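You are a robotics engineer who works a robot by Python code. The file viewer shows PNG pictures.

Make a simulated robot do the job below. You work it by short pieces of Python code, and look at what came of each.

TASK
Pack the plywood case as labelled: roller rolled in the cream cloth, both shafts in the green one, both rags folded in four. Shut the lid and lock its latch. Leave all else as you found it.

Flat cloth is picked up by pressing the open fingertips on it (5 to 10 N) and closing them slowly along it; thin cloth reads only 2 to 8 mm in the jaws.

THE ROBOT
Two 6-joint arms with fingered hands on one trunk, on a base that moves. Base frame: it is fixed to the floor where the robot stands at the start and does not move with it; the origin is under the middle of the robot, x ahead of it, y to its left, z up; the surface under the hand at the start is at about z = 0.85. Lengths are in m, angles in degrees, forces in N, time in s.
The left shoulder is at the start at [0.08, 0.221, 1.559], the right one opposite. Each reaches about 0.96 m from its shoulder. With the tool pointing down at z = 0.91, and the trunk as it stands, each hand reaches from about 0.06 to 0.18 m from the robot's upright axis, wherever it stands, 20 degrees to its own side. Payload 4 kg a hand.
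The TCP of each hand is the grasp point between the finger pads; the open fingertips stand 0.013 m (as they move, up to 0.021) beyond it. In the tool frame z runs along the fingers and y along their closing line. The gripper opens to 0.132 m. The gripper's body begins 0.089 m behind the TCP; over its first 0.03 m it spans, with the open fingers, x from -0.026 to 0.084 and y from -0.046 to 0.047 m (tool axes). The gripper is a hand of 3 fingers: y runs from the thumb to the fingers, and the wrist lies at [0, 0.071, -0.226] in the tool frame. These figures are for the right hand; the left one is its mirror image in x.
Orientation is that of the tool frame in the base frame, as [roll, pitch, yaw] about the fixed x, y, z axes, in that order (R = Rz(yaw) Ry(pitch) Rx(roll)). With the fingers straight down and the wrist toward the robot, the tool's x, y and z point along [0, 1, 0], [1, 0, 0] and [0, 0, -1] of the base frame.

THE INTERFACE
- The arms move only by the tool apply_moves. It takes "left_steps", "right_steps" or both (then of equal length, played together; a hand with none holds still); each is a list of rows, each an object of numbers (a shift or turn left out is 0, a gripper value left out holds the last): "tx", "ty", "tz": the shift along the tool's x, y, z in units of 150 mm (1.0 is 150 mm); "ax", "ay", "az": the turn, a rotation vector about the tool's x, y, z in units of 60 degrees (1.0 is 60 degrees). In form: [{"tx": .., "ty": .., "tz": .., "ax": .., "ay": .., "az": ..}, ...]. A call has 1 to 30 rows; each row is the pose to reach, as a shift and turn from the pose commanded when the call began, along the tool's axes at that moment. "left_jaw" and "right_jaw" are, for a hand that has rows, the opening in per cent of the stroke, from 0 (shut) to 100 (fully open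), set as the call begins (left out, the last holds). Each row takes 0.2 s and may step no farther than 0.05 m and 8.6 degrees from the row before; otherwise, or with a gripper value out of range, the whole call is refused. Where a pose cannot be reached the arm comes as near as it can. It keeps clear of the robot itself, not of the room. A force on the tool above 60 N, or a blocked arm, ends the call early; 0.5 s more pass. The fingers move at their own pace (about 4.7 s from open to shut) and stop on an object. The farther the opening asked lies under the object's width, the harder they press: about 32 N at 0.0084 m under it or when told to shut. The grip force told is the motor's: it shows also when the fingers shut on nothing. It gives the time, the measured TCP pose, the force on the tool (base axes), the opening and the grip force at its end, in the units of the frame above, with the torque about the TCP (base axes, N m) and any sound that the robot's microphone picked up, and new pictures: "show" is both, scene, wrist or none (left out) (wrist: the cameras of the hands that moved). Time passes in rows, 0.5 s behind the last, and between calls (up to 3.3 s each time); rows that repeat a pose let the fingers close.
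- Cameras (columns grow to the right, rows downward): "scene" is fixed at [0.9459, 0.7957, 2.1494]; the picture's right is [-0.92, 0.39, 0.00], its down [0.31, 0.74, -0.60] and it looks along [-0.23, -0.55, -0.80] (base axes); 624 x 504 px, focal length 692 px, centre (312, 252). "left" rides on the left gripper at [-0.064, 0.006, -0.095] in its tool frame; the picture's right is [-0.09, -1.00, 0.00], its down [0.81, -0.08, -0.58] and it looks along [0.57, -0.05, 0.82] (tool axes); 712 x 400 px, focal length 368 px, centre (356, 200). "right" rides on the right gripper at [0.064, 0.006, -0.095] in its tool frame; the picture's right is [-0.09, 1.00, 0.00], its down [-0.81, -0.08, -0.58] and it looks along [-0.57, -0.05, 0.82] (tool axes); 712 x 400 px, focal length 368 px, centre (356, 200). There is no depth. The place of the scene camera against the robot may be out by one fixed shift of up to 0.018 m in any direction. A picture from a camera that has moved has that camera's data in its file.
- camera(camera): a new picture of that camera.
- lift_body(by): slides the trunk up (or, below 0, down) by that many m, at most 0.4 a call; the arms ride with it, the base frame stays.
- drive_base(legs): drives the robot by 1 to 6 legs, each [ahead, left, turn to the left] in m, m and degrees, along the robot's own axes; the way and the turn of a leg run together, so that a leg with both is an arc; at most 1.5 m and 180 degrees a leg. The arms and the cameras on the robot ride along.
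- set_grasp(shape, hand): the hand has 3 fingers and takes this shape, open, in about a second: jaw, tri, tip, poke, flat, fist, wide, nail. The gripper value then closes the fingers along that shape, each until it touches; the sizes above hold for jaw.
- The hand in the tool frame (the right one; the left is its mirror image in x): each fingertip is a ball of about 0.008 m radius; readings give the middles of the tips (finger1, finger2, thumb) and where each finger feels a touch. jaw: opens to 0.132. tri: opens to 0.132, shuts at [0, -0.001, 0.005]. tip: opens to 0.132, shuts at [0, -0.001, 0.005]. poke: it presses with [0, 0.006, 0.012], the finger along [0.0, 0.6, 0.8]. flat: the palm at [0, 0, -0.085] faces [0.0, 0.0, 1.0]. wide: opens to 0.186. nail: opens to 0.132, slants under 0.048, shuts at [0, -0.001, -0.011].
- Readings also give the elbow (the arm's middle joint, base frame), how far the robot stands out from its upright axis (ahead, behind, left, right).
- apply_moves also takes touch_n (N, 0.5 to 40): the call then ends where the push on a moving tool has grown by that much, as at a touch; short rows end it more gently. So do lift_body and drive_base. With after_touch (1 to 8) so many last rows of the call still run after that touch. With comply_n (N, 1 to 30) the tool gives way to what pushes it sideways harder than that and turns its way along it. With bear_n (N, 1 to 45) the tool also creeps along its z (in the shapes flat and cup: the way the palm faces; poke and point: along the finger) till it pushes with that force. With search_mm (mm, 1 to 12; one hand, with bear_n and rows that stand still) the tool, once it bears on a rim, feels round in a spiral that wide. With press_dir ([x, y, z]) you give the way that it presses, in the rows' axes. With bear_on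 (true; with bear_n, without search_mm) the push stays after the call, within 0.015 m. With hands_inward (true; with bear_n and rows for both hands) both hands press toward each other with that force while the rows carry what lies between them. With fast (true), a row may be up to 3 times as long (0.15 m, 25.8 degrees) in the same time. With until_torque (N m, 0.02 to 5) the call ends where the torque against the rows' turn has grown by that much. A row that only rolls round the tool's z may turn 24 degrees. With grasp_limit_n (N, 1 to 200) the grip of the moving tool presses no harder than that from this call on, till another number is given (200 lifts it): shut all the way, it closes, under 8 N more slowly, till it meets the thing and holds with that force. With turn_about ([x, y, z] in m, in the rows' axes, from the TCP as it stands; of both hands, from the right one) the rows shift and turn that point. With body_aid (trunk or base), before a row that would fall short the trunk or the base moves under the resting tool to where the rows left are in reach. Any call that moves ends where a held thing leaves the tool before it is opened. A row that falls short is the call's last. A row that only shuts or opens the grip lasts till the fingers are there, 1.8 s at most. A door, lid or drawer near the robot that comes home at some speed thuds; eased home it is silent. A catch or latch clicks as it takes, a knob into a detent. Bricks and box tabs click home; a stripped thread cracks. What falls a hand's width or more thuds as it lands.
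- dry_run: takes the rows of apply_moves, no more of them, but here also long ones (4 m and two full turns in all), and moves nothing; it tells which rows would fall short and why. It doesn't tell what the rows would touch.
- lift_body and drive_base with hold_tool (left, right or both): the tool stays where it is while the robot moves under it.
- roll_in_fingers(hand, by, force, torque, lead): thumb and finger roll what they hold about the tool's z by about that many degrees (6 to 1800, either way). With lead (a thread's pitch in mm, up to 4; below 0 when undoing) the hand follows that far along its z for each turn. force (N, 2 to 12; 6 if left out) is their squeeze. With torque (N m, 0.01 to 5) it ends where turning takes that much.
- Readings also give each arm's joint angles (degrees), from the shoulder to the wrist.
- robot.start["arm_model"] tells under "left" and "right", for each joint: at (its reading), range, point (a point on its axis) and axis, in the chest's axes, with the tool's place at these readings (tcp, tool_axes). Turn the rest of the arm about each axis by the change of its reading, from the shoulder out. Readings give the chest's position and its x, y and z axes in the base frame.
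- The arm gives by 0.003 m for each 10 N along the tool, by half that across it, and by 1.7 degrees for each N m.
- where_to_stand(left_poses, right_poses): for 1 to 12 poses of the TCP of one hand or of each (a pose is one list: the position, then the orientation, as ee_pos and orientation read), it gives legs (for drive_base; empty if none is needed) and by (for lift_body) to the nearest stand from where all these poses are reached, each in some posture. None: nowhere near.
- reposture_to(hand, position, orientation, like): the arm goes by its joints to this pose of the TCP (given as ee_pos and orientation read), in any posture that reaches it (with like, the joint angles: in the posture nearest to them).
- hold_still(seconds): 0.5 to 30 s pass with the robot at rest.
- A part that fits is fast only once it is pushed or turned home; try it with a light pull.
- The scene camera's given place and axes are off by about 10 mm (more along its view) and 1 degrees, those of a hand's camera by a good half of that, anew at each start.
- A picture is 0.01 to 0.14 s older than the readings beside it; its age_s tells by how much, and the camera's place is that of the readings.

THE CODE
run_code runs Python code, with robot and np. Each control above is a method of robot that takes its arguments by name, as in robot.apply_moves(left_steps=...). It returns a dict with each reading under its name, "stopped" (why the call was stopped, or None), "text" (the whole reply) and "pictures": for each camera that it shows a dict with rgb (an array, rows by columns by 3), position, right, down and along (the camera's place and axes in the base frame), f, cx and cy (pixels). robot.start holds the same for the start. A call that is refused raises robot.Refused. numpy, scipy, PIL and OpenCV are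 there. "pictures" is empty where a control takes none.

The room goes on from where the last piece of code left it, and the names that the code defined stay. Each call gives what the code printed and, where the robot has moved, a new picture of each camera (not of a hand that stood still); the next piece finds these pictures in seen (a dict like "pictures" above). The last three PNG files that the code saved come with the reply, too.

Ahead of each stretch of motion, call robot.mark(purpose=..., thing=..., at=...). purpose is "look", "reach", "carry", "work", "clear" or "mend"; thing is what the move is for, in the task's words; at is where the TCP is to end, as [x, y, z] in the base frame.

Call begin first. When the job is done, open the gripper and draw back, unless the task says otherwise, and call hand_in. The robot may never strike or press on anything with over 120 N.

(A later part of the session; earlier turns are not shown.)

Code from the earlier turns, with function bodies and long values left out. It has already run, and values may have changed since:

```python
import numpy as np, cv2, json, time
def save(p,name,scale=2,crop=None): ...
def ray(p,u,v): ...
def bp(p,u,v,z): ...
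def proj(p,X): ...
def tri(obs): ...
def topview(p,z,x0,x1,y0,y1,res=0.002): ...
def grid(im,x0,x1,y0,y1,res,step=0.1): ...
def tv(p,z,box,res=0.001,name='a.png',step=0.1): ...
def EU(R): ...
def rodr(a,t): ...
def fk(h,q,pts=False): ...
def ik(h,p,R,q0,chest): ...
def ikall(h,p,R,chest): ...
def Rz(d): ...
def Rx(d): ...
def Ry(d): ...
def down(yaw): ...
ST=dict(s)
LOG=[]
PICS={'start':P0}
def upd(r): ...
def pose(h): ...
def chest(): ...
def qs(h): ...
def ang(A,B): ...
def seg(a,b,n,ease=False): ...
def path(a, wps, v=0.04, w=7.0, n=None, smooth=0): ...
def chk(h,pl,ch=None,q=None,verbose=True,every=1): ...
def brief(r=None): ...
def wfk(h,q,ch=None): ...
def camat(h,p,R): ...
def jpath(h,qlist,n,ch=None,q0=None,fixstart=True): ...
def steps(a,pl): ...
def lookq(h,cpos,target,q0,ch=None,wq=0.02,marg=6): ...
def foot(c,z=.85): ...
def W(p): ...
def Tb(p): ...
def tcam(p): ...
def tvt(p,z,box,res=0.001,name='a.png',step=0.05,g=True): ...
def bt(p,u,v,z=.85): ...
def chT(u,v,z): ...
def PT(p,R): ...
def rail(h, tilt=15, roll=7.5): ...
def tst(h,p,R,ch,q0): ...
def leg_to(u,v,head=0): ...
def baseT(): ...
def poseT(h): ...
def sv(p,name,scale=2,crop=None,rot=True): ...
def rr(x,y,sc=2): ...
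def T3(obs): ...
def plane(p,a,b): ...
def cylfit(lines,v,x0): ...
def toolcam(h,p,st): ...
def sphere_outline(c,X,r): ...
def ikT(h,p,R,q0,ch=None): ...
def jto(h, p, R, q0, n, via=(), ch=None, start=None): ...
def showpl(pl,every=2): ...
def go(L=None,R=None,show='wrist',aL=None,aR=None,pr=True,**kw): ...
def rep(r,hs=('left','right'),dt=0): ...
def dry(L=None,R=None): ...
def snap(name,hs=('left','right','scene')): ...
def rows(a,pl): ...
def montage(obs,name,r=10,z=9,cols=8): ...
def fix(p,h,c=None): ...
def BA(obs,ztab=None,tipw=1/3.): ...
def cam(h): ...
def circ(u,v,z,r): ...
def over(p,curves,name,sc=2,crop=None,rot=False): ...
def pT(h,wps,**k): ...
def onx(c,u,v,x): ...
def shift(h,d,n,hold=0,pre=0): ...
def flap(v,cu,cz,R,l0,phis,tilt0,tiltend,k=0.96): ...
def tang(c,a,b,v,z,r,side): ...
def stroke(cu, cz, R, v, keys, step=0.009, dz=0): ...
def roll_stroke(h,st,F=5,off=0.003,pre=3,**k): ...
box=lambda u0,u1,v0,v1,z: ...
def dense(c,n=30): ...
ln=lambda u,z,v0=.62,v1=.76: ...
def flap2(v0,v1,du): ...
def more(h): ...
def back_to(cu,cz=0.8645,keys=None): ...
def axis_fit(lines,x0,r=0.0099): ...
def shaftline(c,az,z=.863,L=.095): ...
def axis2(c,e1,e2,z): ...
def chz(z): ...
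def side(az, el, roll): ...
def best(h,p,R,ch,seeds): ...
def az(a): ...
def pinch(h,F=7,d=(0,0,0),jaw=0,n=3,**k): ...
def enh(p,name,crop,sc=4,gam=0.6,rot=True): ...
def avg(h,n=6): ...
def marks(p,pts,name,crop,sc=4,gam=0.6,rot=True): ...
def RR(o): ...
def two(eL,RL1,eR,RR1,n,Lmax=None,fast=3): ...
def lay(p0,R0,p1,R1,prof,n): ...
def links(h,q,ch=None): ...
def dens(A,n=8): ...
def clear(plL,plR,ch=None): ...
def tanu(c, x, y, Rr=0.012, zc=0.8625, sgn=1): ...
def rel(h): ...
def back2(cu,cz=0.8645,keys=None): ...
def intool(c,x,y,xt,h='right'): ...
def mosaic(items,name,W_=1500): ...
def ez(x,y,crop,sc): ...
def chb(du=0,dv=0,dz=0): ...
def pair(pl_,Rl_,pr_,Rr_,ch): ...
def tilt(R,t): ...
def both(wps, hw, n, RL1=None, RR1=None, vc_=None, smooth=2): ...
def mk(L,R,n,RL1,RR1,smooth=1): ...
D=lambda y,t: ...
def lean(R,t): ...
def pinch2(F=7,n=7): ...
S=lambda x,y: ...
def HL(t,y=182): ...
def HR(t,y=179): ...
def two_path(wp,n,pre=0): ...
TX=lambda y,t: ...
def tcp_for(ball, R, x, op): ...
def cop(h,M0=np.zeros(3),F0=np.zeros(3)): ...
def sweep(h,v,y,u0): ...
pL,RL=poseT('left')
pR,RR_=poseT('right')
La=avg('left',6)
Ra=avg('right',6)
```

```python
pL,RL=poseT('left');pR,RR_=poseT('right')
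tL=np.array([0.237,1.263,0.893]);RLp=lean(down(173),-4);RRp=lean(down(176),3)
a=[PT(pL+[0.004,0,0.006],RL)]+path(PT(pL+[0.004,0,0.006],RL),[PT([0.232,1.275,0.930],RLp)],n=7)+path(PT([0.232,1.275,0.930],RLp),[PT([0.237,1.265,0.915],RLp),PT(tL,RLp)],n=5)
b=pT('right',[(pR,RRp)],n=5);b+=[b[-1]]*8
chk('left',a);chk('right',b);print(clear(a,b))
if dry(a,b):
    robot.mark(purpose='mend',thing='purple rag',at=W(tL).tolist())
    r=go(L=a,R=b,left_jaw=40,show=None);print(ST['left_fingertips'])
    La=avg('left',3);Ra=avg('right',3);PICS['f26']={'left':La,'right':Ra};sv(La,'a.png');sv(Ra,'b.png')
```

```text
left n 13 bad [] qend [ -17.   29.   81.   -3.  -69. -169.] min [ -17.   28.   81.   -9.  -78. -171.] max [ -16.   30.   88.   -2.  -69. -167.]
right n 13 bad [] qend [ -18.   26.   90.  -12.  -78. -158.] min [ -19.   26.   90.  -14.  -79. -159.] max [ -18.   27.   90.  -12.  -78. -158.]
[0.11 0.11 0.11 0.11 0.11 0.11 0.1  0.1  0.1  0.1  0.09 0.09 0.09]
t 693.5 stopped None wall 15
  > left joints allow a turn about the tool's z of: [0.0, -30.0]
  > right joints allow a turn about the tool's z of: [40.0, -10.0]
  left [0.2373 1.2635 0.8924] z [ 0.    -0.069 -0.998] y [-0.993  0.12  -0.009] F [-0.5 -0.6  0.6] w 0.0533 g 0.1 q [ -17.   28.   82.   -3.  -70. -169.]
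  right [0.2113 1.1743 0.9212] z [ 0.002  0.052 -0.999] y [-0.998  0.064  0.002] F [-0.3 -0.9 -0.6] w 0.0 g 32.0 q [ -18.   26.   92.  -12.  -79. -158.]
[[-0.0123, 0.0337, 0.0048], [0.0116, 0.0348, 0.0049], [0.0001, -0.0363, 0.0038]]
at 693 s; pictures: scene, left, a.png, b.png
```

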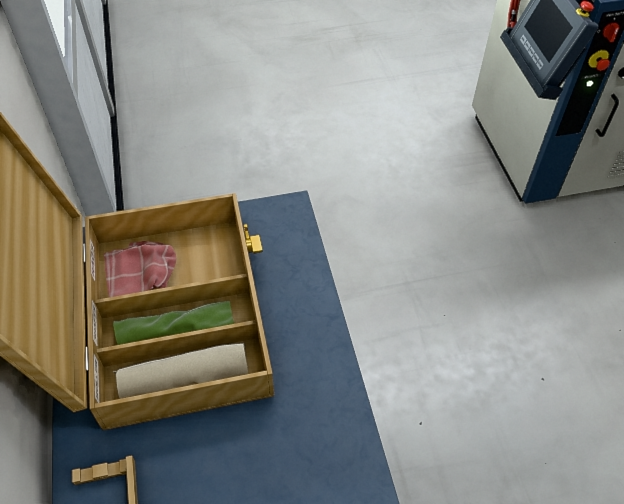

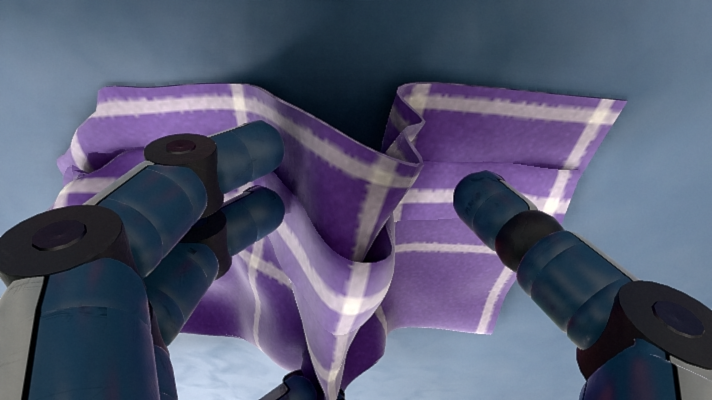

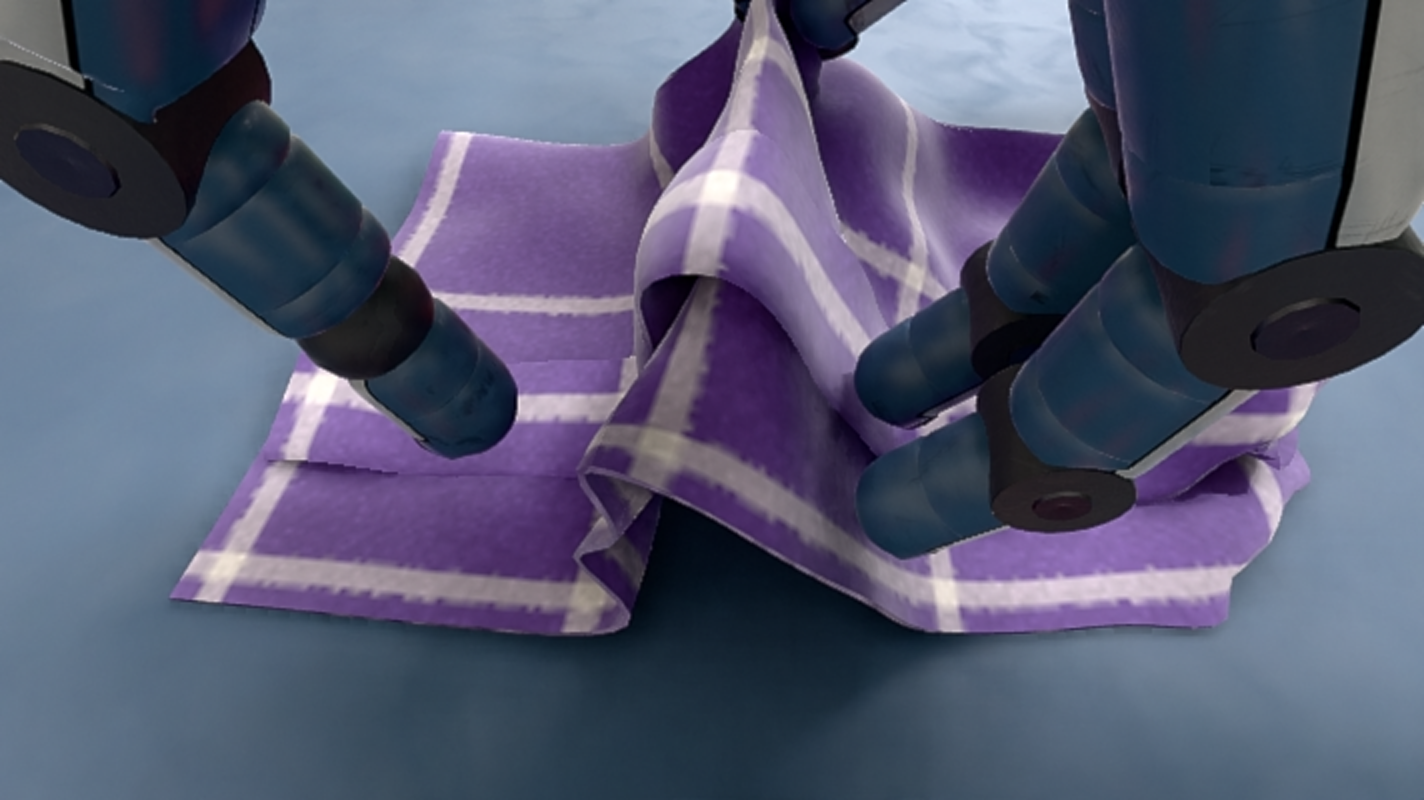

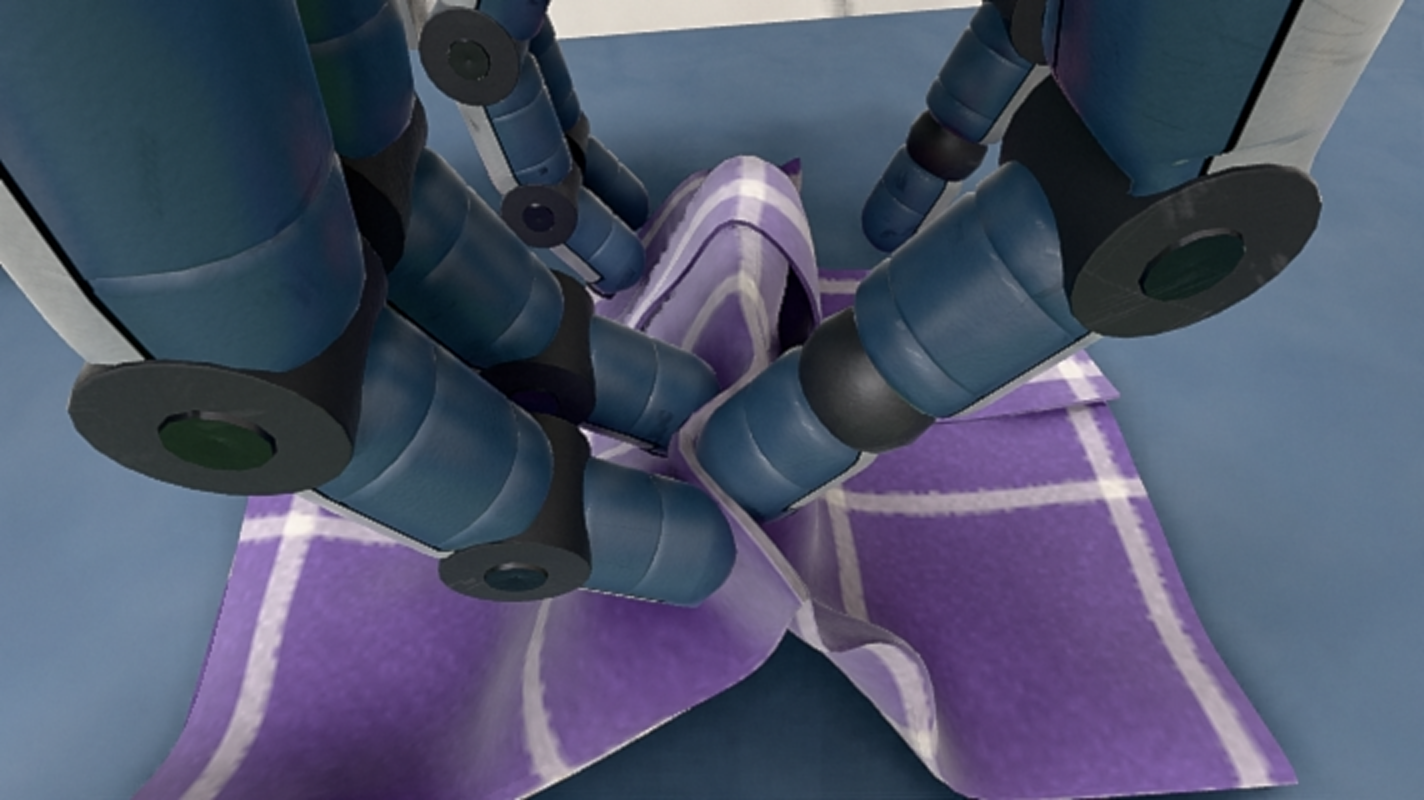

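```python
r=go(L=shift('left',[0.001,0,-0.006],2,hold=10),left_jaw=0,show=None);print(ST['left_fingertips'])
La=avg('left',3);Ra=avg('right',3);PICS['f27']={'left':La,'right':Ra};sv(La,'a.png');sv(Ra,'b.png')
```

```text
t 696.4 stopped None wall 16
  > left_mean force: [-0.64, -0.34, 0.03]
  > right_mean force: [-0.05, -0.63, -0.52]
  > left joints allow a turn about the tool's z of: [0.0, -30.0]
  left [0.2384 1.2632 0.8872] z [ 0.002 -0.071 -0.998] y [-0.993  0.121 -0.01 ] F [-0.9 -1.1  0.6] w 0.0 g 31.6 q [ -17.   28.   81.   -3.  -69. -169.]
[[-0.0123, 0.0046, 0.0066], [0.0125, 0.0046, 0.0058], [-0.0001, -0.0072, 0.0052]]
at 697 s; pictures: scene, left, a.png, b.png
```

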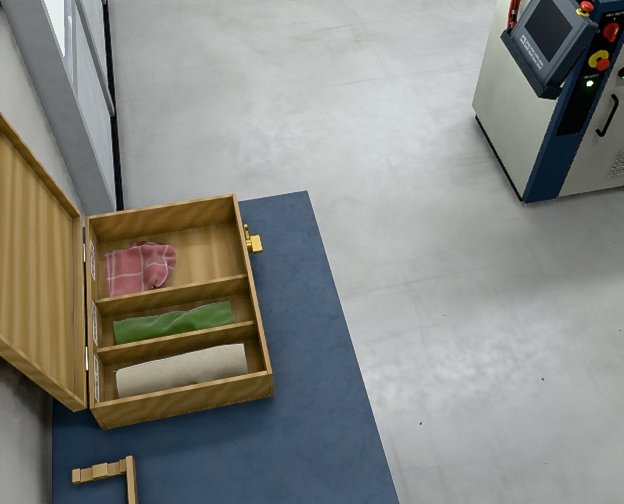

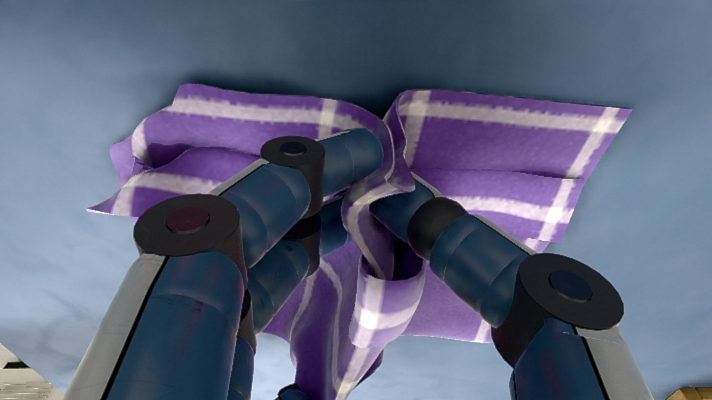

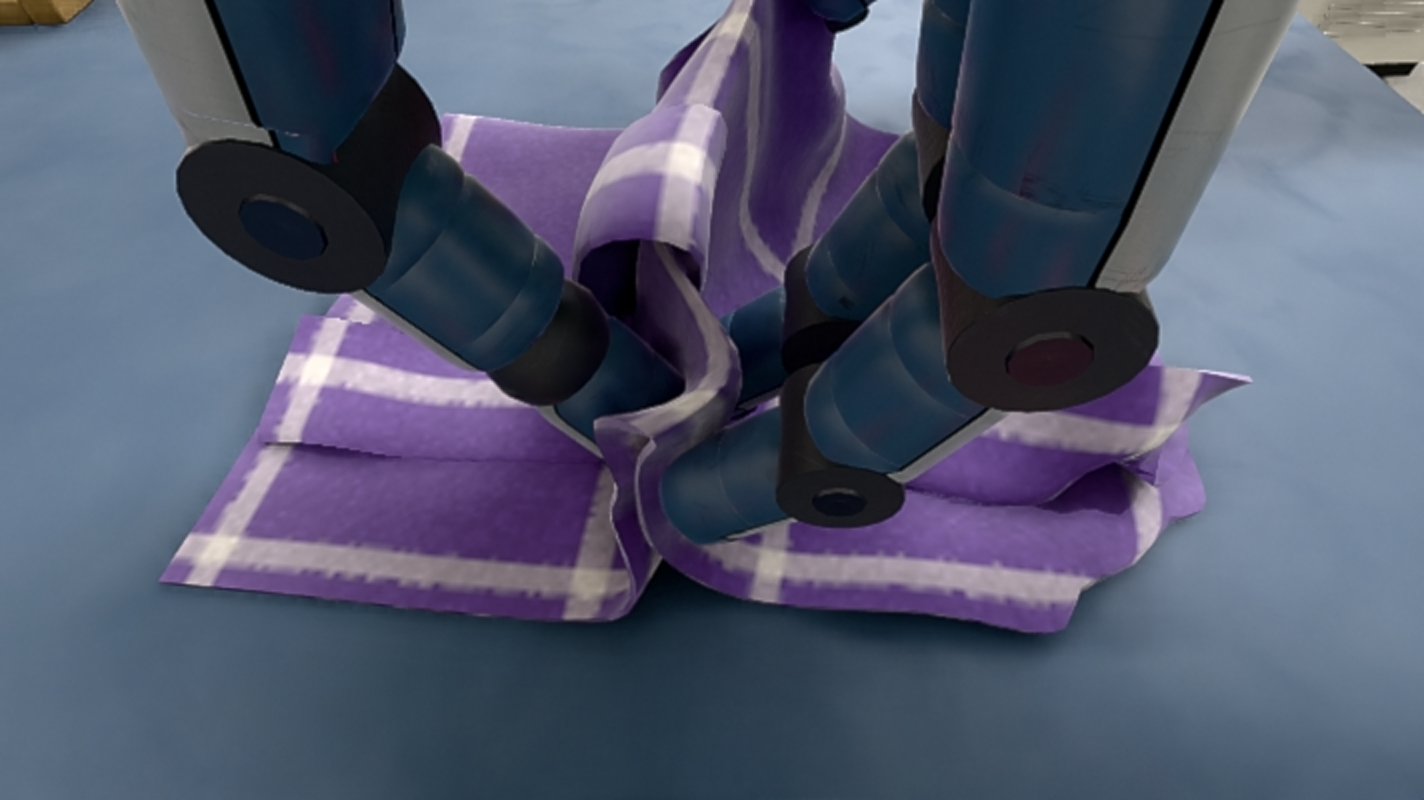

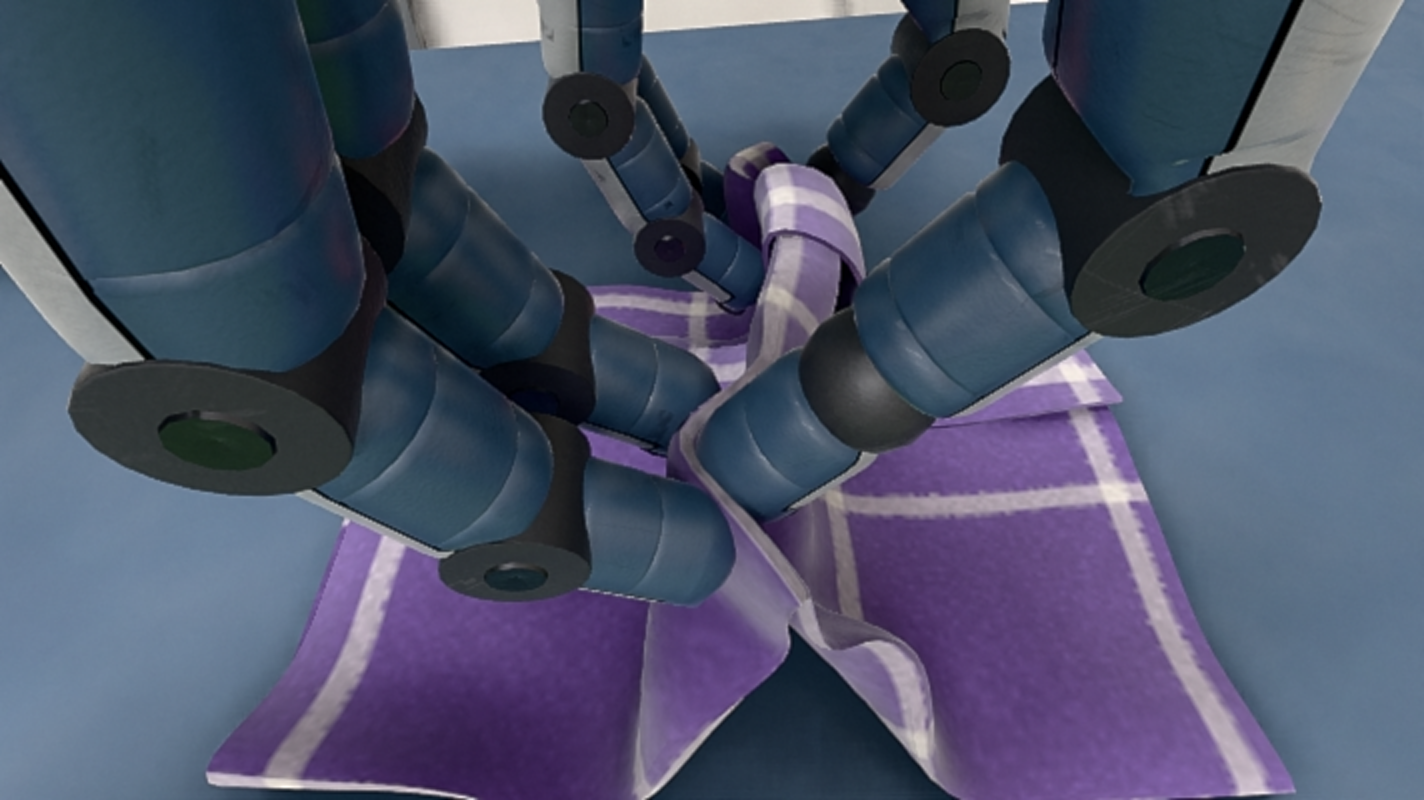

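```python
bv=baseT()[1]
eL=np.array([0.215,bv+0.048,1.118]);eR=np.array([0.215,bv-0.046,1.135])
a,b=two(eL,HL(25,180),eR,HR(25,179),12,fast=2)
chk('left',a);chk('right',b);print(clear(a,b))
if dry(a,b):
    robot.mark(purpose='carry',thing='purple rag',at=W(eL).tolist())
    r=go(L=a,R=b,show=None);print(ST['left_fingertips'],ST['right_fingertips'])
    La=avg('left',4);Ra=avg('right',4);PICS['f28']={'left':La,'right':Ra};sv(La,'a.png');sv(Ra,'b.png')
```

```text
left n 12 bad [] qend [ -21.   28.  116.  -15.  -80. -166.] min [ -21.   26.   83.  -15.  -80. -169.] max [ -17.   28.  116.   -4.  -69. -166.]
right n 12 bad [] qend [ -21.   30.  116.  -19.  -84. -166.] min [ -21.   26.   92.  -19.  -84. -166.] max [ -18.   30.  116.  -13.  -79. -158.]
[0.09 0.09 0.09 0.09 0.09 0.09 0.09 0.09 0.09 0.1  0.1  0.1 ]
t 702.9 stopped None wall 30
  > left joints allow a turn about the tool's z of: [0.0, -30.0]
  > right joints allow a turn about the tool's z of: [30.0, 0.0]
  left [0.2145 1.2678 1.1176] z [ 0.42  -0.084 -0.904] y [-0.907 -0.001 -0.421] F [-0.9  0.3 -0.6] w 0.0 g 32.3 q [ -21.   28.  117.  -15.  -81. -166.]
  right [0.2149 1.1744 1.1355] z [ 0.416  0.028 -0.909] y [-0.909  0.019 -0.416] F [-1.5 -0.2 -1.8] w 0.0 g 31.3 q [ -22.   30.  117.  -20.  -85. -166.]
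[[-0.0119, 0.0051, 0.0049], [0.0125, 0.0046, 0.0058], [0.001, -0.0053, 0.0041]] [[0.0114, 0.0065, 0.0042], [-0.0125, 0.0049, 0.004], [0.0006, -0.0058, 0.003]]
at 703 s; pictures: scene, right, left, a.png, b.png
```

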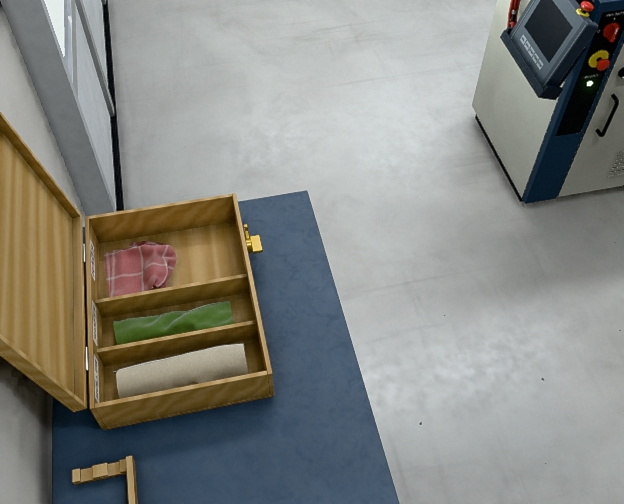

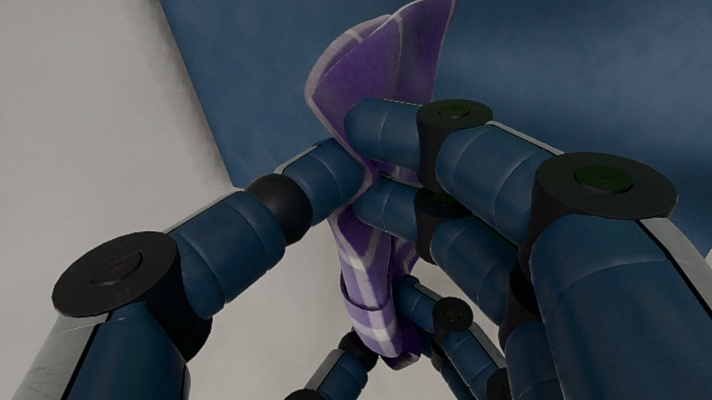

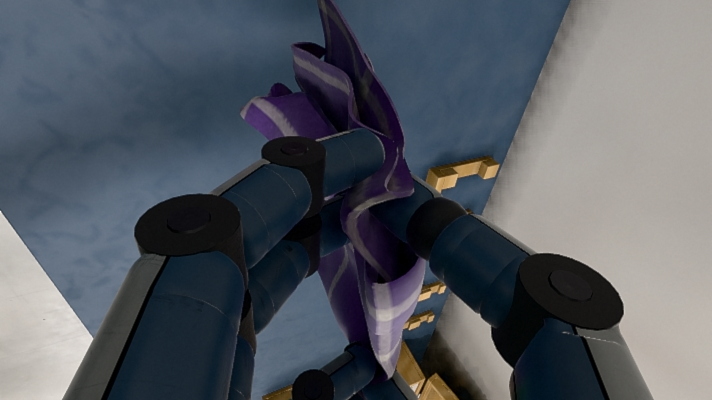

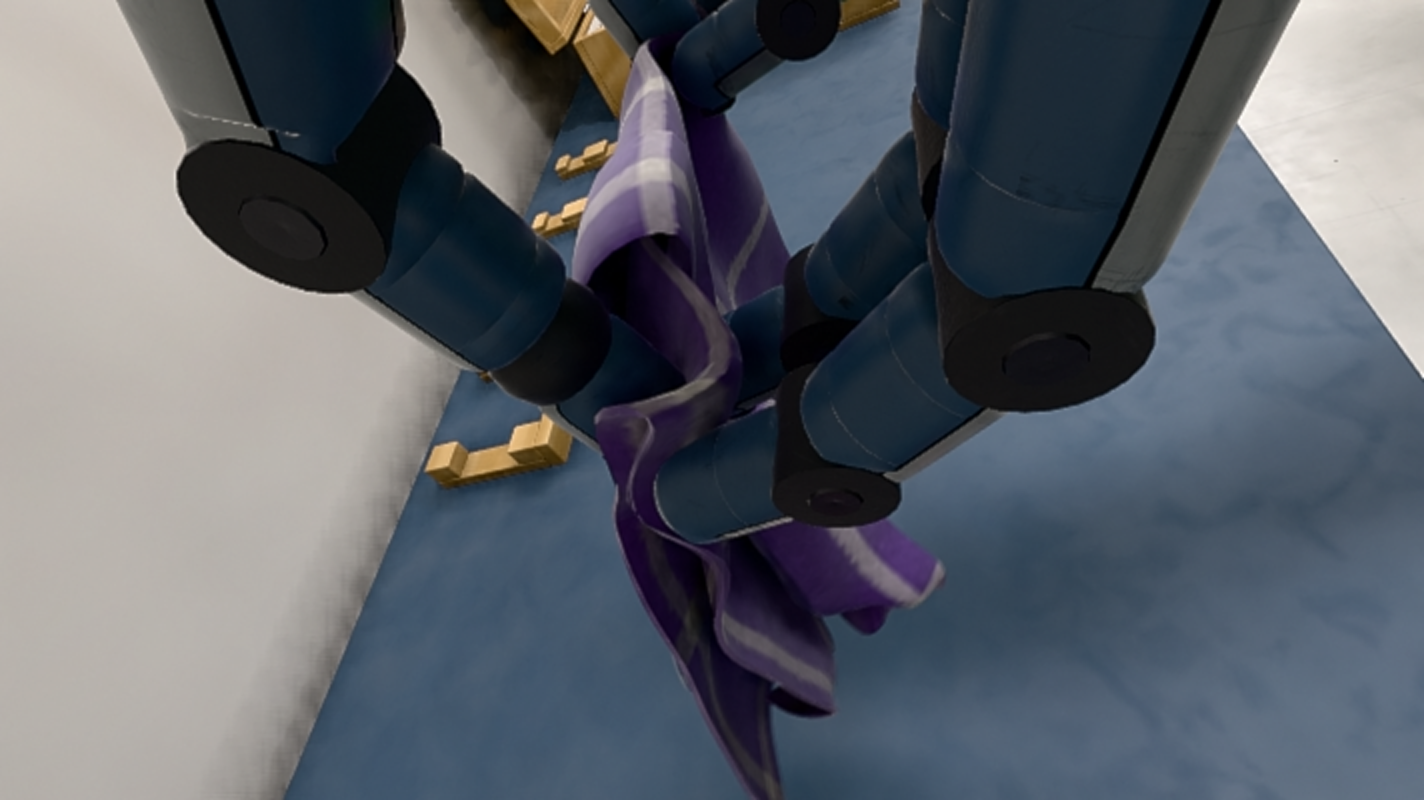

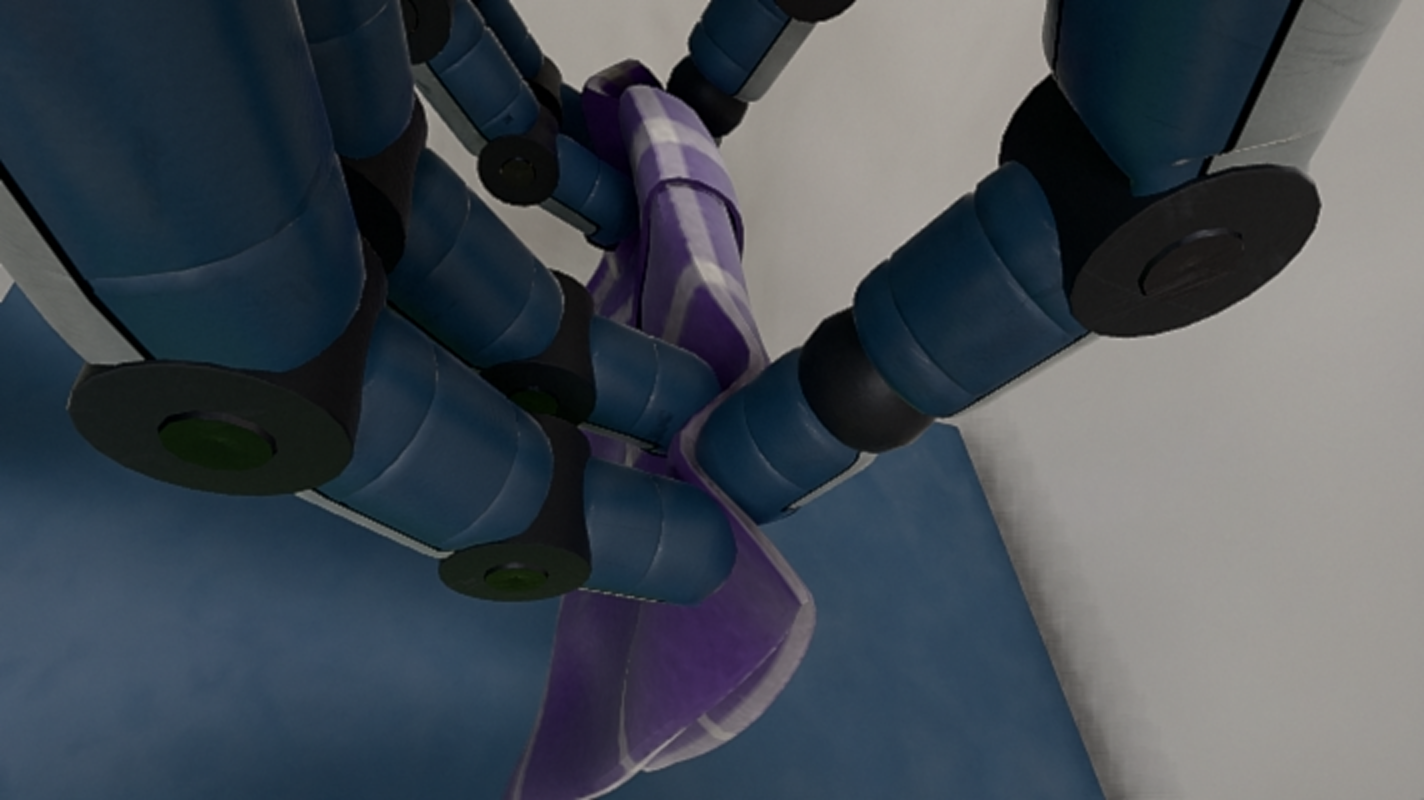

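```python
ks=[k for k in PICS if k.startswith('d')];print(ks)
for i in range(184,199):
    e=LOG[i]
    print(i,e['t'],[ (np.round(Tb(np.array(e[h+'_ee_pos'])),3).tolist(),e[h+'_orientation'],e[h+'_gripper_width']) for h in ('left','right')])
for k in ks[-12:]:
    P=PICS[k]
    print(k,list(P.keys())[:4], np.round(Tb(np.array(P['left']['position'])),3) if 'left' in P else '')
```

```text
['d0', 'd1', 'd2', 'd3', 'd4', 'd5', 'd6', 'd7', 'd8', 'd9', 'd10', 'd11', 'd12', 'd13', 'd14', 'd15', 'd16', 'd17', 'd18', 'd19', 'd20', 'd21', 'd22', 'd23', 'd24', 'd25', 'd26', 'd27', 'd28', 'd29', 'd30']
184 536.9 [([0.281, 1.113, 0.893], [-179.9, -4.3, -103.3], 0.0), ([0.273, 1.022, 0.895], [179.6, 4.1, -106.1], 0.0)]
185 540.1 [([0.28, 1.113, 1.125], [-174.3, -3.9, -98.8], 0.0), ([0.28, 1.022, 1.125], [-174.1, 4.3, -102.0], 0.0)]
186 545.4 [([0.288, 0.227, 1.125], [-174.3, -4.0, -98.1], 0.0), ([0.289, 0.135, 1.125], [-174.1, 4.2, -101.4], 0.0)]
187 548.9 [([0.365, 0.22, 0.962], [179.8, -5.0, -98.3], 0.0), ([0.365, 0.129, 0.962], [-179.9, 2.1, -101.0], 0.0)]
188 551.5 [([0.467, 0.221, 0.898], [-160.2, -5.1, -99.9], 0.0), ([0.467, 0.128, 0.898], [-160.2, 2.3, -100.6], 0.0)]
189 556.1 [([0.405, 0.221, 0.957], [-134.8, -5.0, -102.4], 0.0), ([0.405, 0.129, 0.957], [-134.9, 2.1, -99.6], 0.0)]
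190 558.1 [([0.352, 0.219, 0.922], [-132.3, -5.1, -102.7], 0.0), ([0.352, 0.126, 0.922], [-132.0, 1.9, -99.4], 0.0)]
191 562.3 [([0.351, 0.251, 1.0], [-172.1, -5.3, -98.6], 0.0403), ([0.35, 0.119, 1.0], [-172.0, 2.0, -100.9], 0.04)]
192 564.4 [([0.362, 0.218, 0.881], [-179.9, -5.0, -98.4], 0.0403), ([0.361, 0.128, 0.881], [180.0, 2.4, -101.1], 0.04)]
193 566.8 [([0.398, 0.218, 0.876], [-179.8, -5.0, -98.4], 0.0397), ([0.396, 0.128, 0.877], [179.7, 2.4, -101.1], 0.04)]
194 569.3 [([0.331, 0.269, 1.029], [179.9, -0.1, -90.0], 0.0403), ([0.329, 0.1, 1.028], [-179.6, 0.1, -105.2], 0.0397)]
195 574.6 [([0.328, 1.322, 1.029], [179.8, 0.0, -89.9], 0.0403), ([0.328, 1.153, 1.028], [-179.7, -0.1, -105.1], 0.0397)]
196 576.2 [([0.352, 1.333, 0.936], [179.8, 0.1, -88.5], 0.0322), ([0.4, 1.148, 0.985], [-174.0, 0.5, -102.3], 0.0347)]
197 578.5 [([0.376, 1.312, 0.867], [-179.9, 0.0, -97.0], 0.0226), ([0.4, 1.148, 0.985], [-174.0, 0.5, -102.3], 0.0347)]
198 579.6 [([0.379, 1.299, 0.866], [-179.9, 0.0, -97.0], 0.0226), ([0.4, 1.148, 0.985], [-174.0, 0.5, -102.3], 0.0347)]
d19 ['left', 'right'] [0.223 1.329 1.058]
d20 ['left', 'right'] [0.263 1.213 1.024]
d21 ['left', 'right'] [0.274 1.184 0.953]
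d22 ['left', 'right'] [0.274 1.185 0.981]
d23 ['left', 'right'] [0.259 1.183 1.211]
d24 ['left', 'right', 'scene'] [0.266 0.297 1.211]
d25 ['left', 'right', 'scene'] [0.352 0.292 1.049]
d26 ['left', 'right', 'scene'] [0.426 0.293 0.976]
d27 ['left', 'right', 'scene'] [0.336 0.293 1.01 ]
d28 ['left', 'right', 'scene'] [0.28  0.291 0.972]
d29 ['left', 'right', 'scene'] [0.326 0.323 1.084]
d30 ['left', 'right', 'scene'] [0.309 0.332 1.121]
at 703 s; pictures: none, as the robot has not moved
```

```python
F=(0,0,712,400)
mosaic([(PICS[k][h],F,1.05) for k in ('d24','d26','d27','d28') for h in ('left','right')],'a.png')
mosaic([(PICS[k][h],F,1.05) for k in ('d29','d30') for h in ('left','right')],'b.png')
```

```text
at 703 s; pictures: a.png, b.png
```

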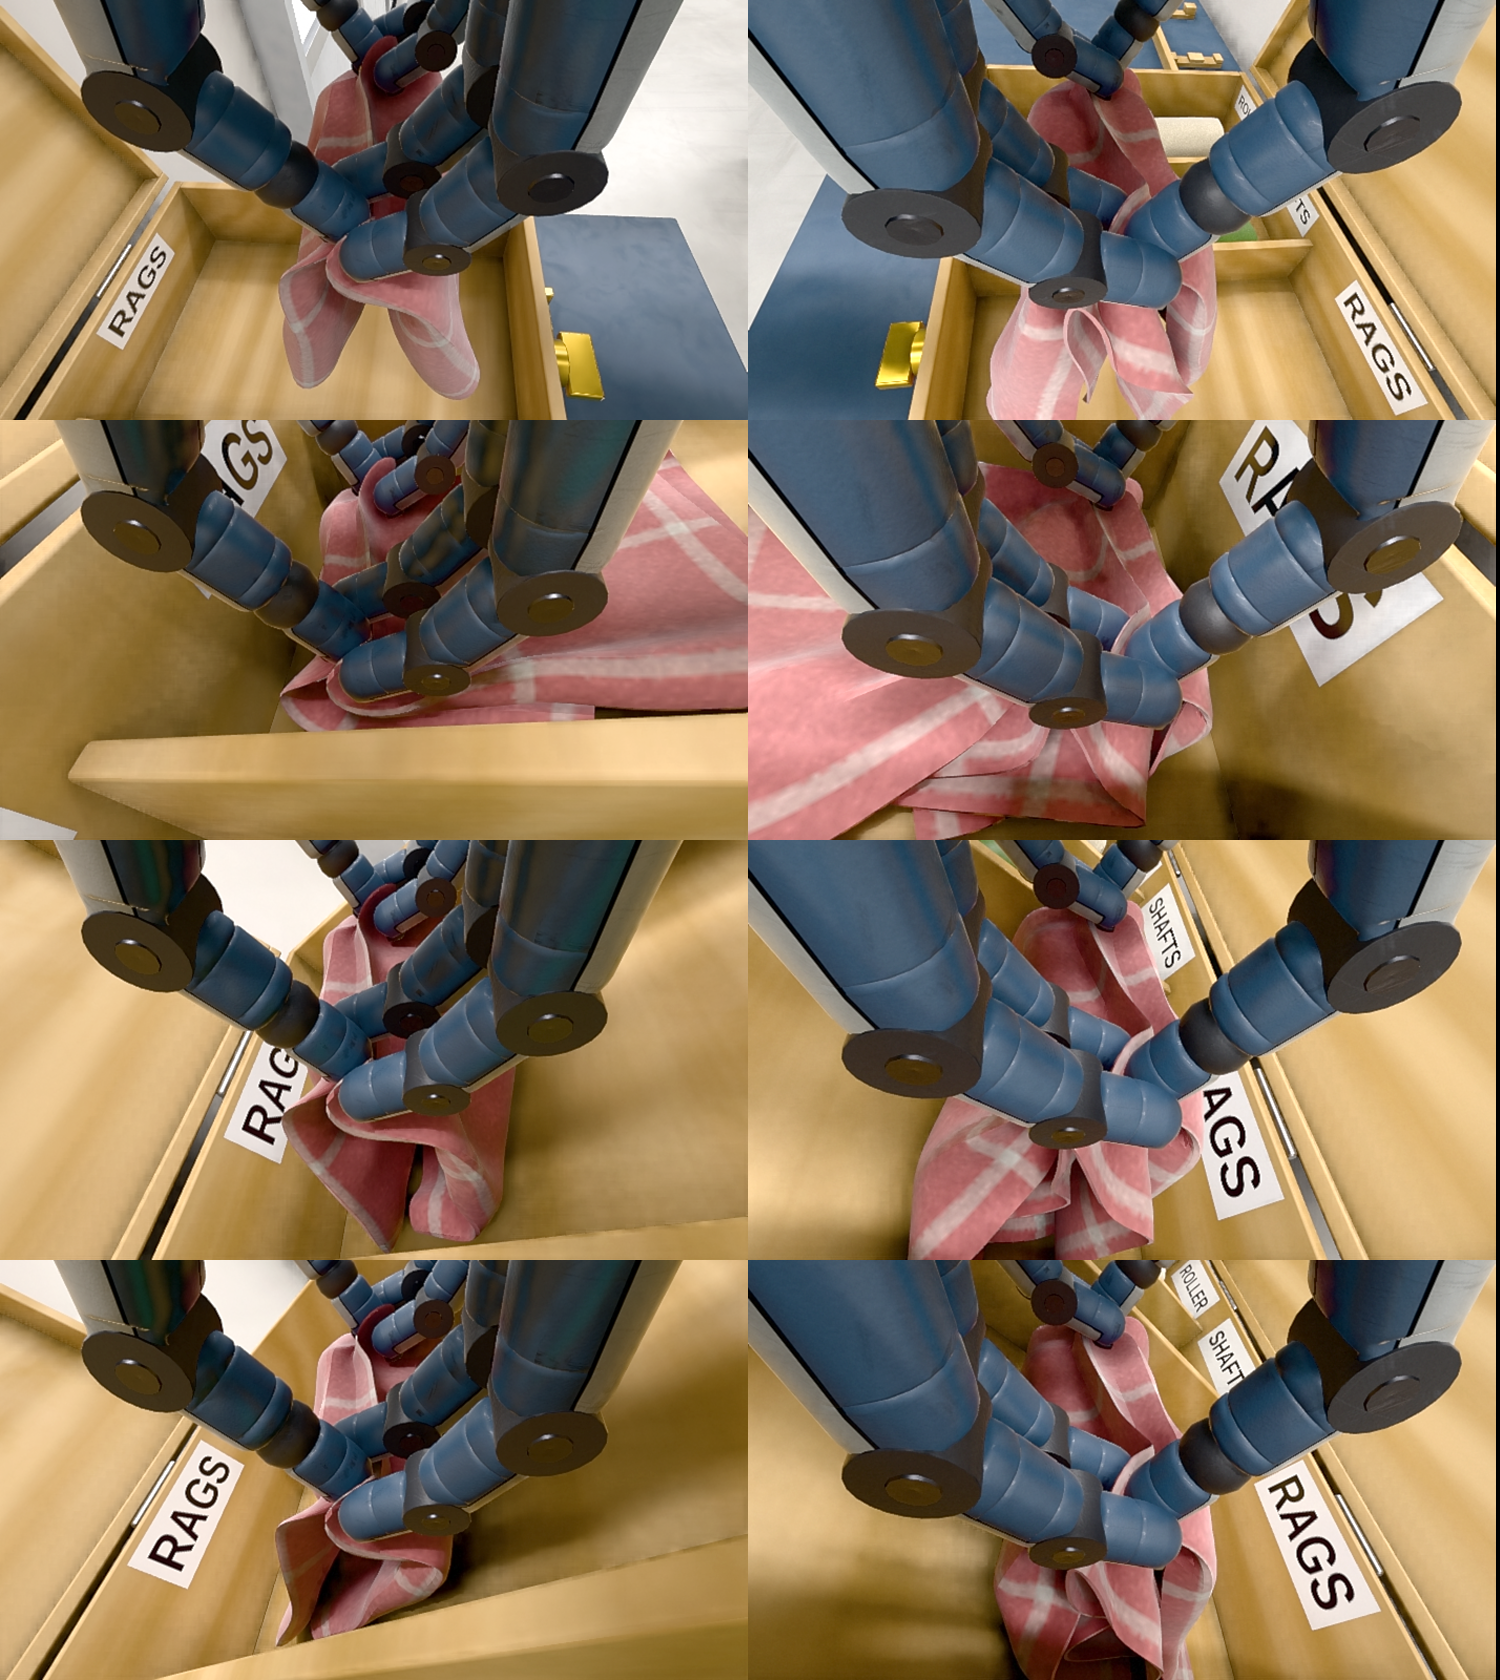

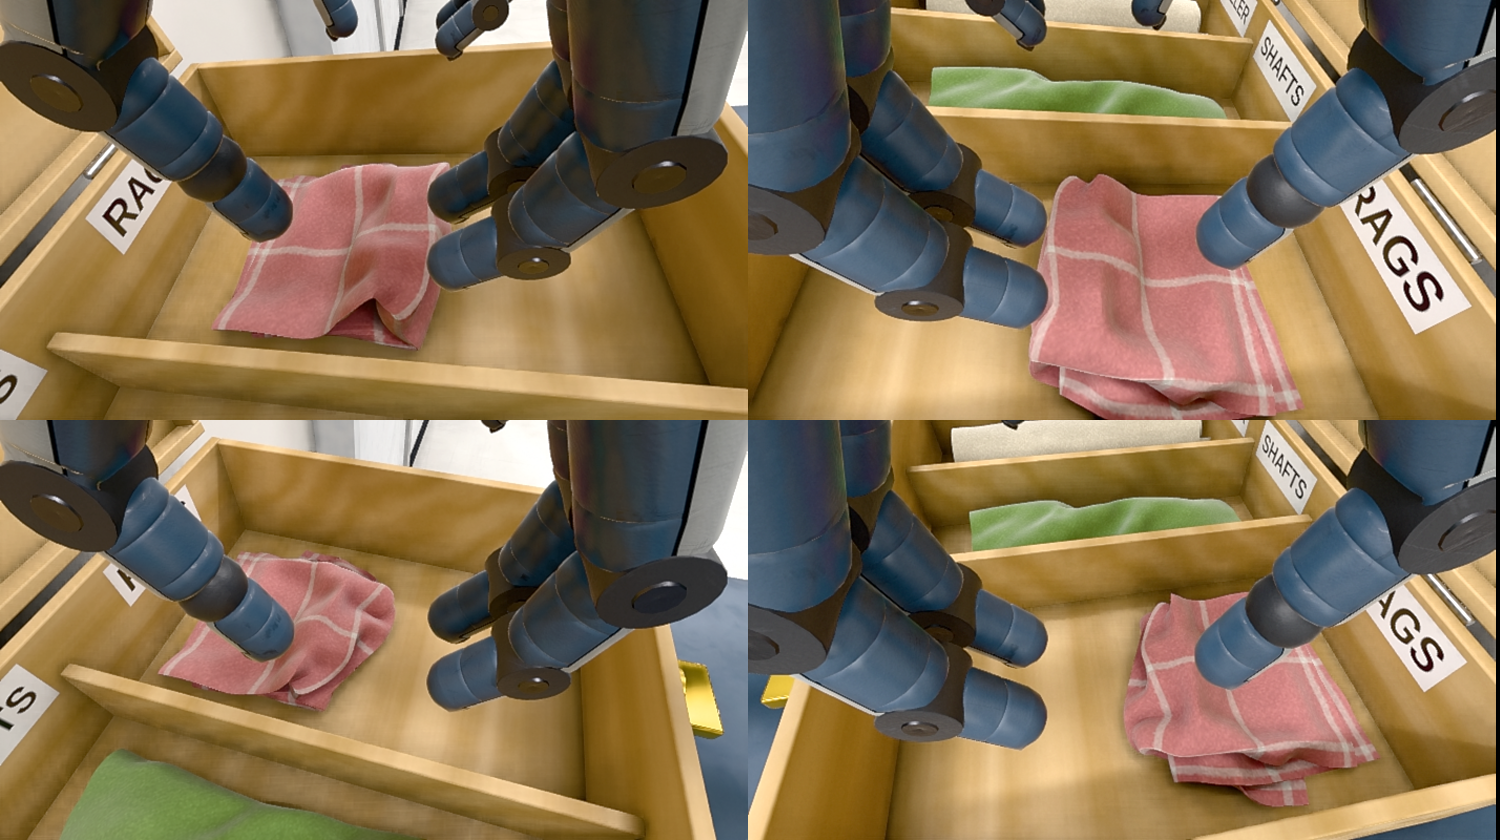

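```python
bu,bv,_=baseT()
for ub in (-0.36,-0.39,-0.42):
    ch=chb(ub-bu,0.170-bv)
    print(ub)
    for (uL,zL,uR,zR,t) in [(0.195,0.995,0.19,1.01,25),(0.25,0.96,0.25,0.978,0),(0.295,0.915,0.30,0.932,-18),(0.325,0.88,0.333,0.896,-28)]:
        print(' ',t,pair([uL,0.218,zL],HL(t,180),[uR,0.124,zR],HR(t,179),ch))
for z in (0.99,1.01,1.03): print(z,[np.round(bt(La,*rr(*q),z),3).tolist() for q in [(943,572),(832,712),(775,798)]],np.round(bt(Ra,*rr(512,798),z),3),np.round(bt(Ra,*rr(650,770),z),3))
```

```text
-0.36
  25 ([-26.0, 5.0, 125.0, -21.0, -68.0, -157.0], np.float64(0.0), [-28.0, 6.0, 127.0, -26.0, -73.0, -157.0], np.float64(0.0), np.float64(0.095))
  0 ([-19.0, 24.0, 101.0, -8.0, -85.0, -162.0], np.float64(0.0), [-19.0, 25.0, 103.0, -12.0, -89.0, -162.0], np.float64(0.0), np.float64(0.095))
  -18 ([-16.0, 39.0, 69.0, -2.0, -86.0, -163.0], np.float64(0.0), [-15.0, 40.0, 70.0, -5.0, -89.0, -163.0], np.float64(0.0), np.float64(0.095))
  -28 ([-14.0, 55.0, 32.0, 1.0, -74.0, -164.0], np.float64(0.0), [-14.0, 57.0, 32.0, -2.0, -77.0, -163.0], np.float64(0.0), np.float64(0.095))
-0.39
  25 ([-25.0, 8.0, 121.0, -19.0, -66.0, -159.0], np.float64(0.0), [-26.0, 9.0, 123.0, -24.0, -71.0, -158.0], np.float64(0.0), np.float64(0.095))
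  0 ([-18.0, 28.0, 95.0, -7.0, -83.0, -163.0], np.float64(0.0), [-18.0, 29.0, 96.0, -11.0, -86.0, -163.0], np.float64(0.0), np.float64(0.095))
  -18 ([-15.0, 44.0, 59.0, -2.0, -81.0, -163.0], np.float64(0.0), [-15.0, 45.0, 60.0, -5.0, -84.0, -163.0], np.float64(0.0), np.float64(0.095))
  -28 ([-13.0, 65.0, 12.0, 1.0, -62.0, -165.0], np.float64(10.1), [-13.0, 67.0, 12.0, -2.0, -64.0, -163.0], np.float64(10.2), np.float64(0.098))
-0.42
  25 ([-23.0, 12.0, 116.0, -18.0, -65.0, -159.0], np.float64(0.0), [-24.0, 13.0, 118.0, -23.0, -69.0, -159.0], np.float64(0.0), np.float64(0.095))
  0 ([-17.0, 32.0, 88.0, -7.0, -80.0, -163.0], np.float64(0.0), [-17.0, 33.0, 90.0, -11.0, -84.0, -163.0], np.float64(0.0), np.float64(0.095))
  -18 ([-14.0, 51.0, 47.0, -1.0, -75.0, -164.0], np.float64(0.0), [-14.0, 52.0, 48.0, -5.0, -78.0, -163.0], np.float64(0.0), np.float64(0.095))
  -28 ([-13.0, 66.0, 12.0, 1.0, -58.0, -165.0], np.float64(26.8), [-12.0, 67.0, 12.0, -2.0, -60.0, -163.0], np.float64(26.8), np.float64(0.102))
0.99 [[0.199, 1.235, 0.99], [0.233, 1.273, 0.99], [0.249, 1.294, 0.99]] [0.222 1.159 0.99 ] [0.262 1.164 0.99 ]
1.01 [[0.196, 1.245, 1.01], [0.226, 1.279, 1.01], [0.241, 1.298, 1.01]] [0.218 1.155 1.01 ] [0.254 1.16  1.01 ]
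1.03 [[0.193, 1.256, 1.03], [0.22, 1.286, 1.03], [0.233, 1.303, 1.03]] [0.213 1.151 1.03 ] [0.245 1.156 1.03 ]
at 703 s; pictures: none, as the robot has not moved
```

```python
lg=leg_to(-0.338,0.170);print(lg)
robot.mark(purpose='carry',thing='purple rag',at=W([0.314,0.218,1.118]).tolist())
r=upd(robot.drive_base(legs=[lg]));rep(r);print(baseT())
La=avg('left',4);Ra=avg('right',4);Sa=avg('scene',4);PICS['f29']={'left':La,'right':Ra,'scene':Sa};sv(La,'a.png');sv(Ra,'b.png');save(Sa,'c.png',4,(60,130,330,350))
```

```text
[0.09435045189939076, -1.050330862613585, -0.5]
t 709.0 stopped None wall 0
  left [0.3084 0.1914 1.1175] z [ 0.417 -0.097 -0.904] y [-0.906  0.028 -0.421] F [-0.5 -0.3 -0.7] w 0.0 g 31.8 q [ -21.   28.  116.  -15.  -81. -166.]
  right [0.3062 0.0979 1.1349] z [ 0.419  0.02  -0.908] y [-0.907  0.052 -0.418] F [-1.  -0.5 -1.5] w 0.0 g 31.6 q [ -22.   30.  117.  -20.  -84. -166.]
[-0.3409  0.1609 -1.3   ]
at 710 s; pictures: scene, right, left, a.png, b.png, c.png
```

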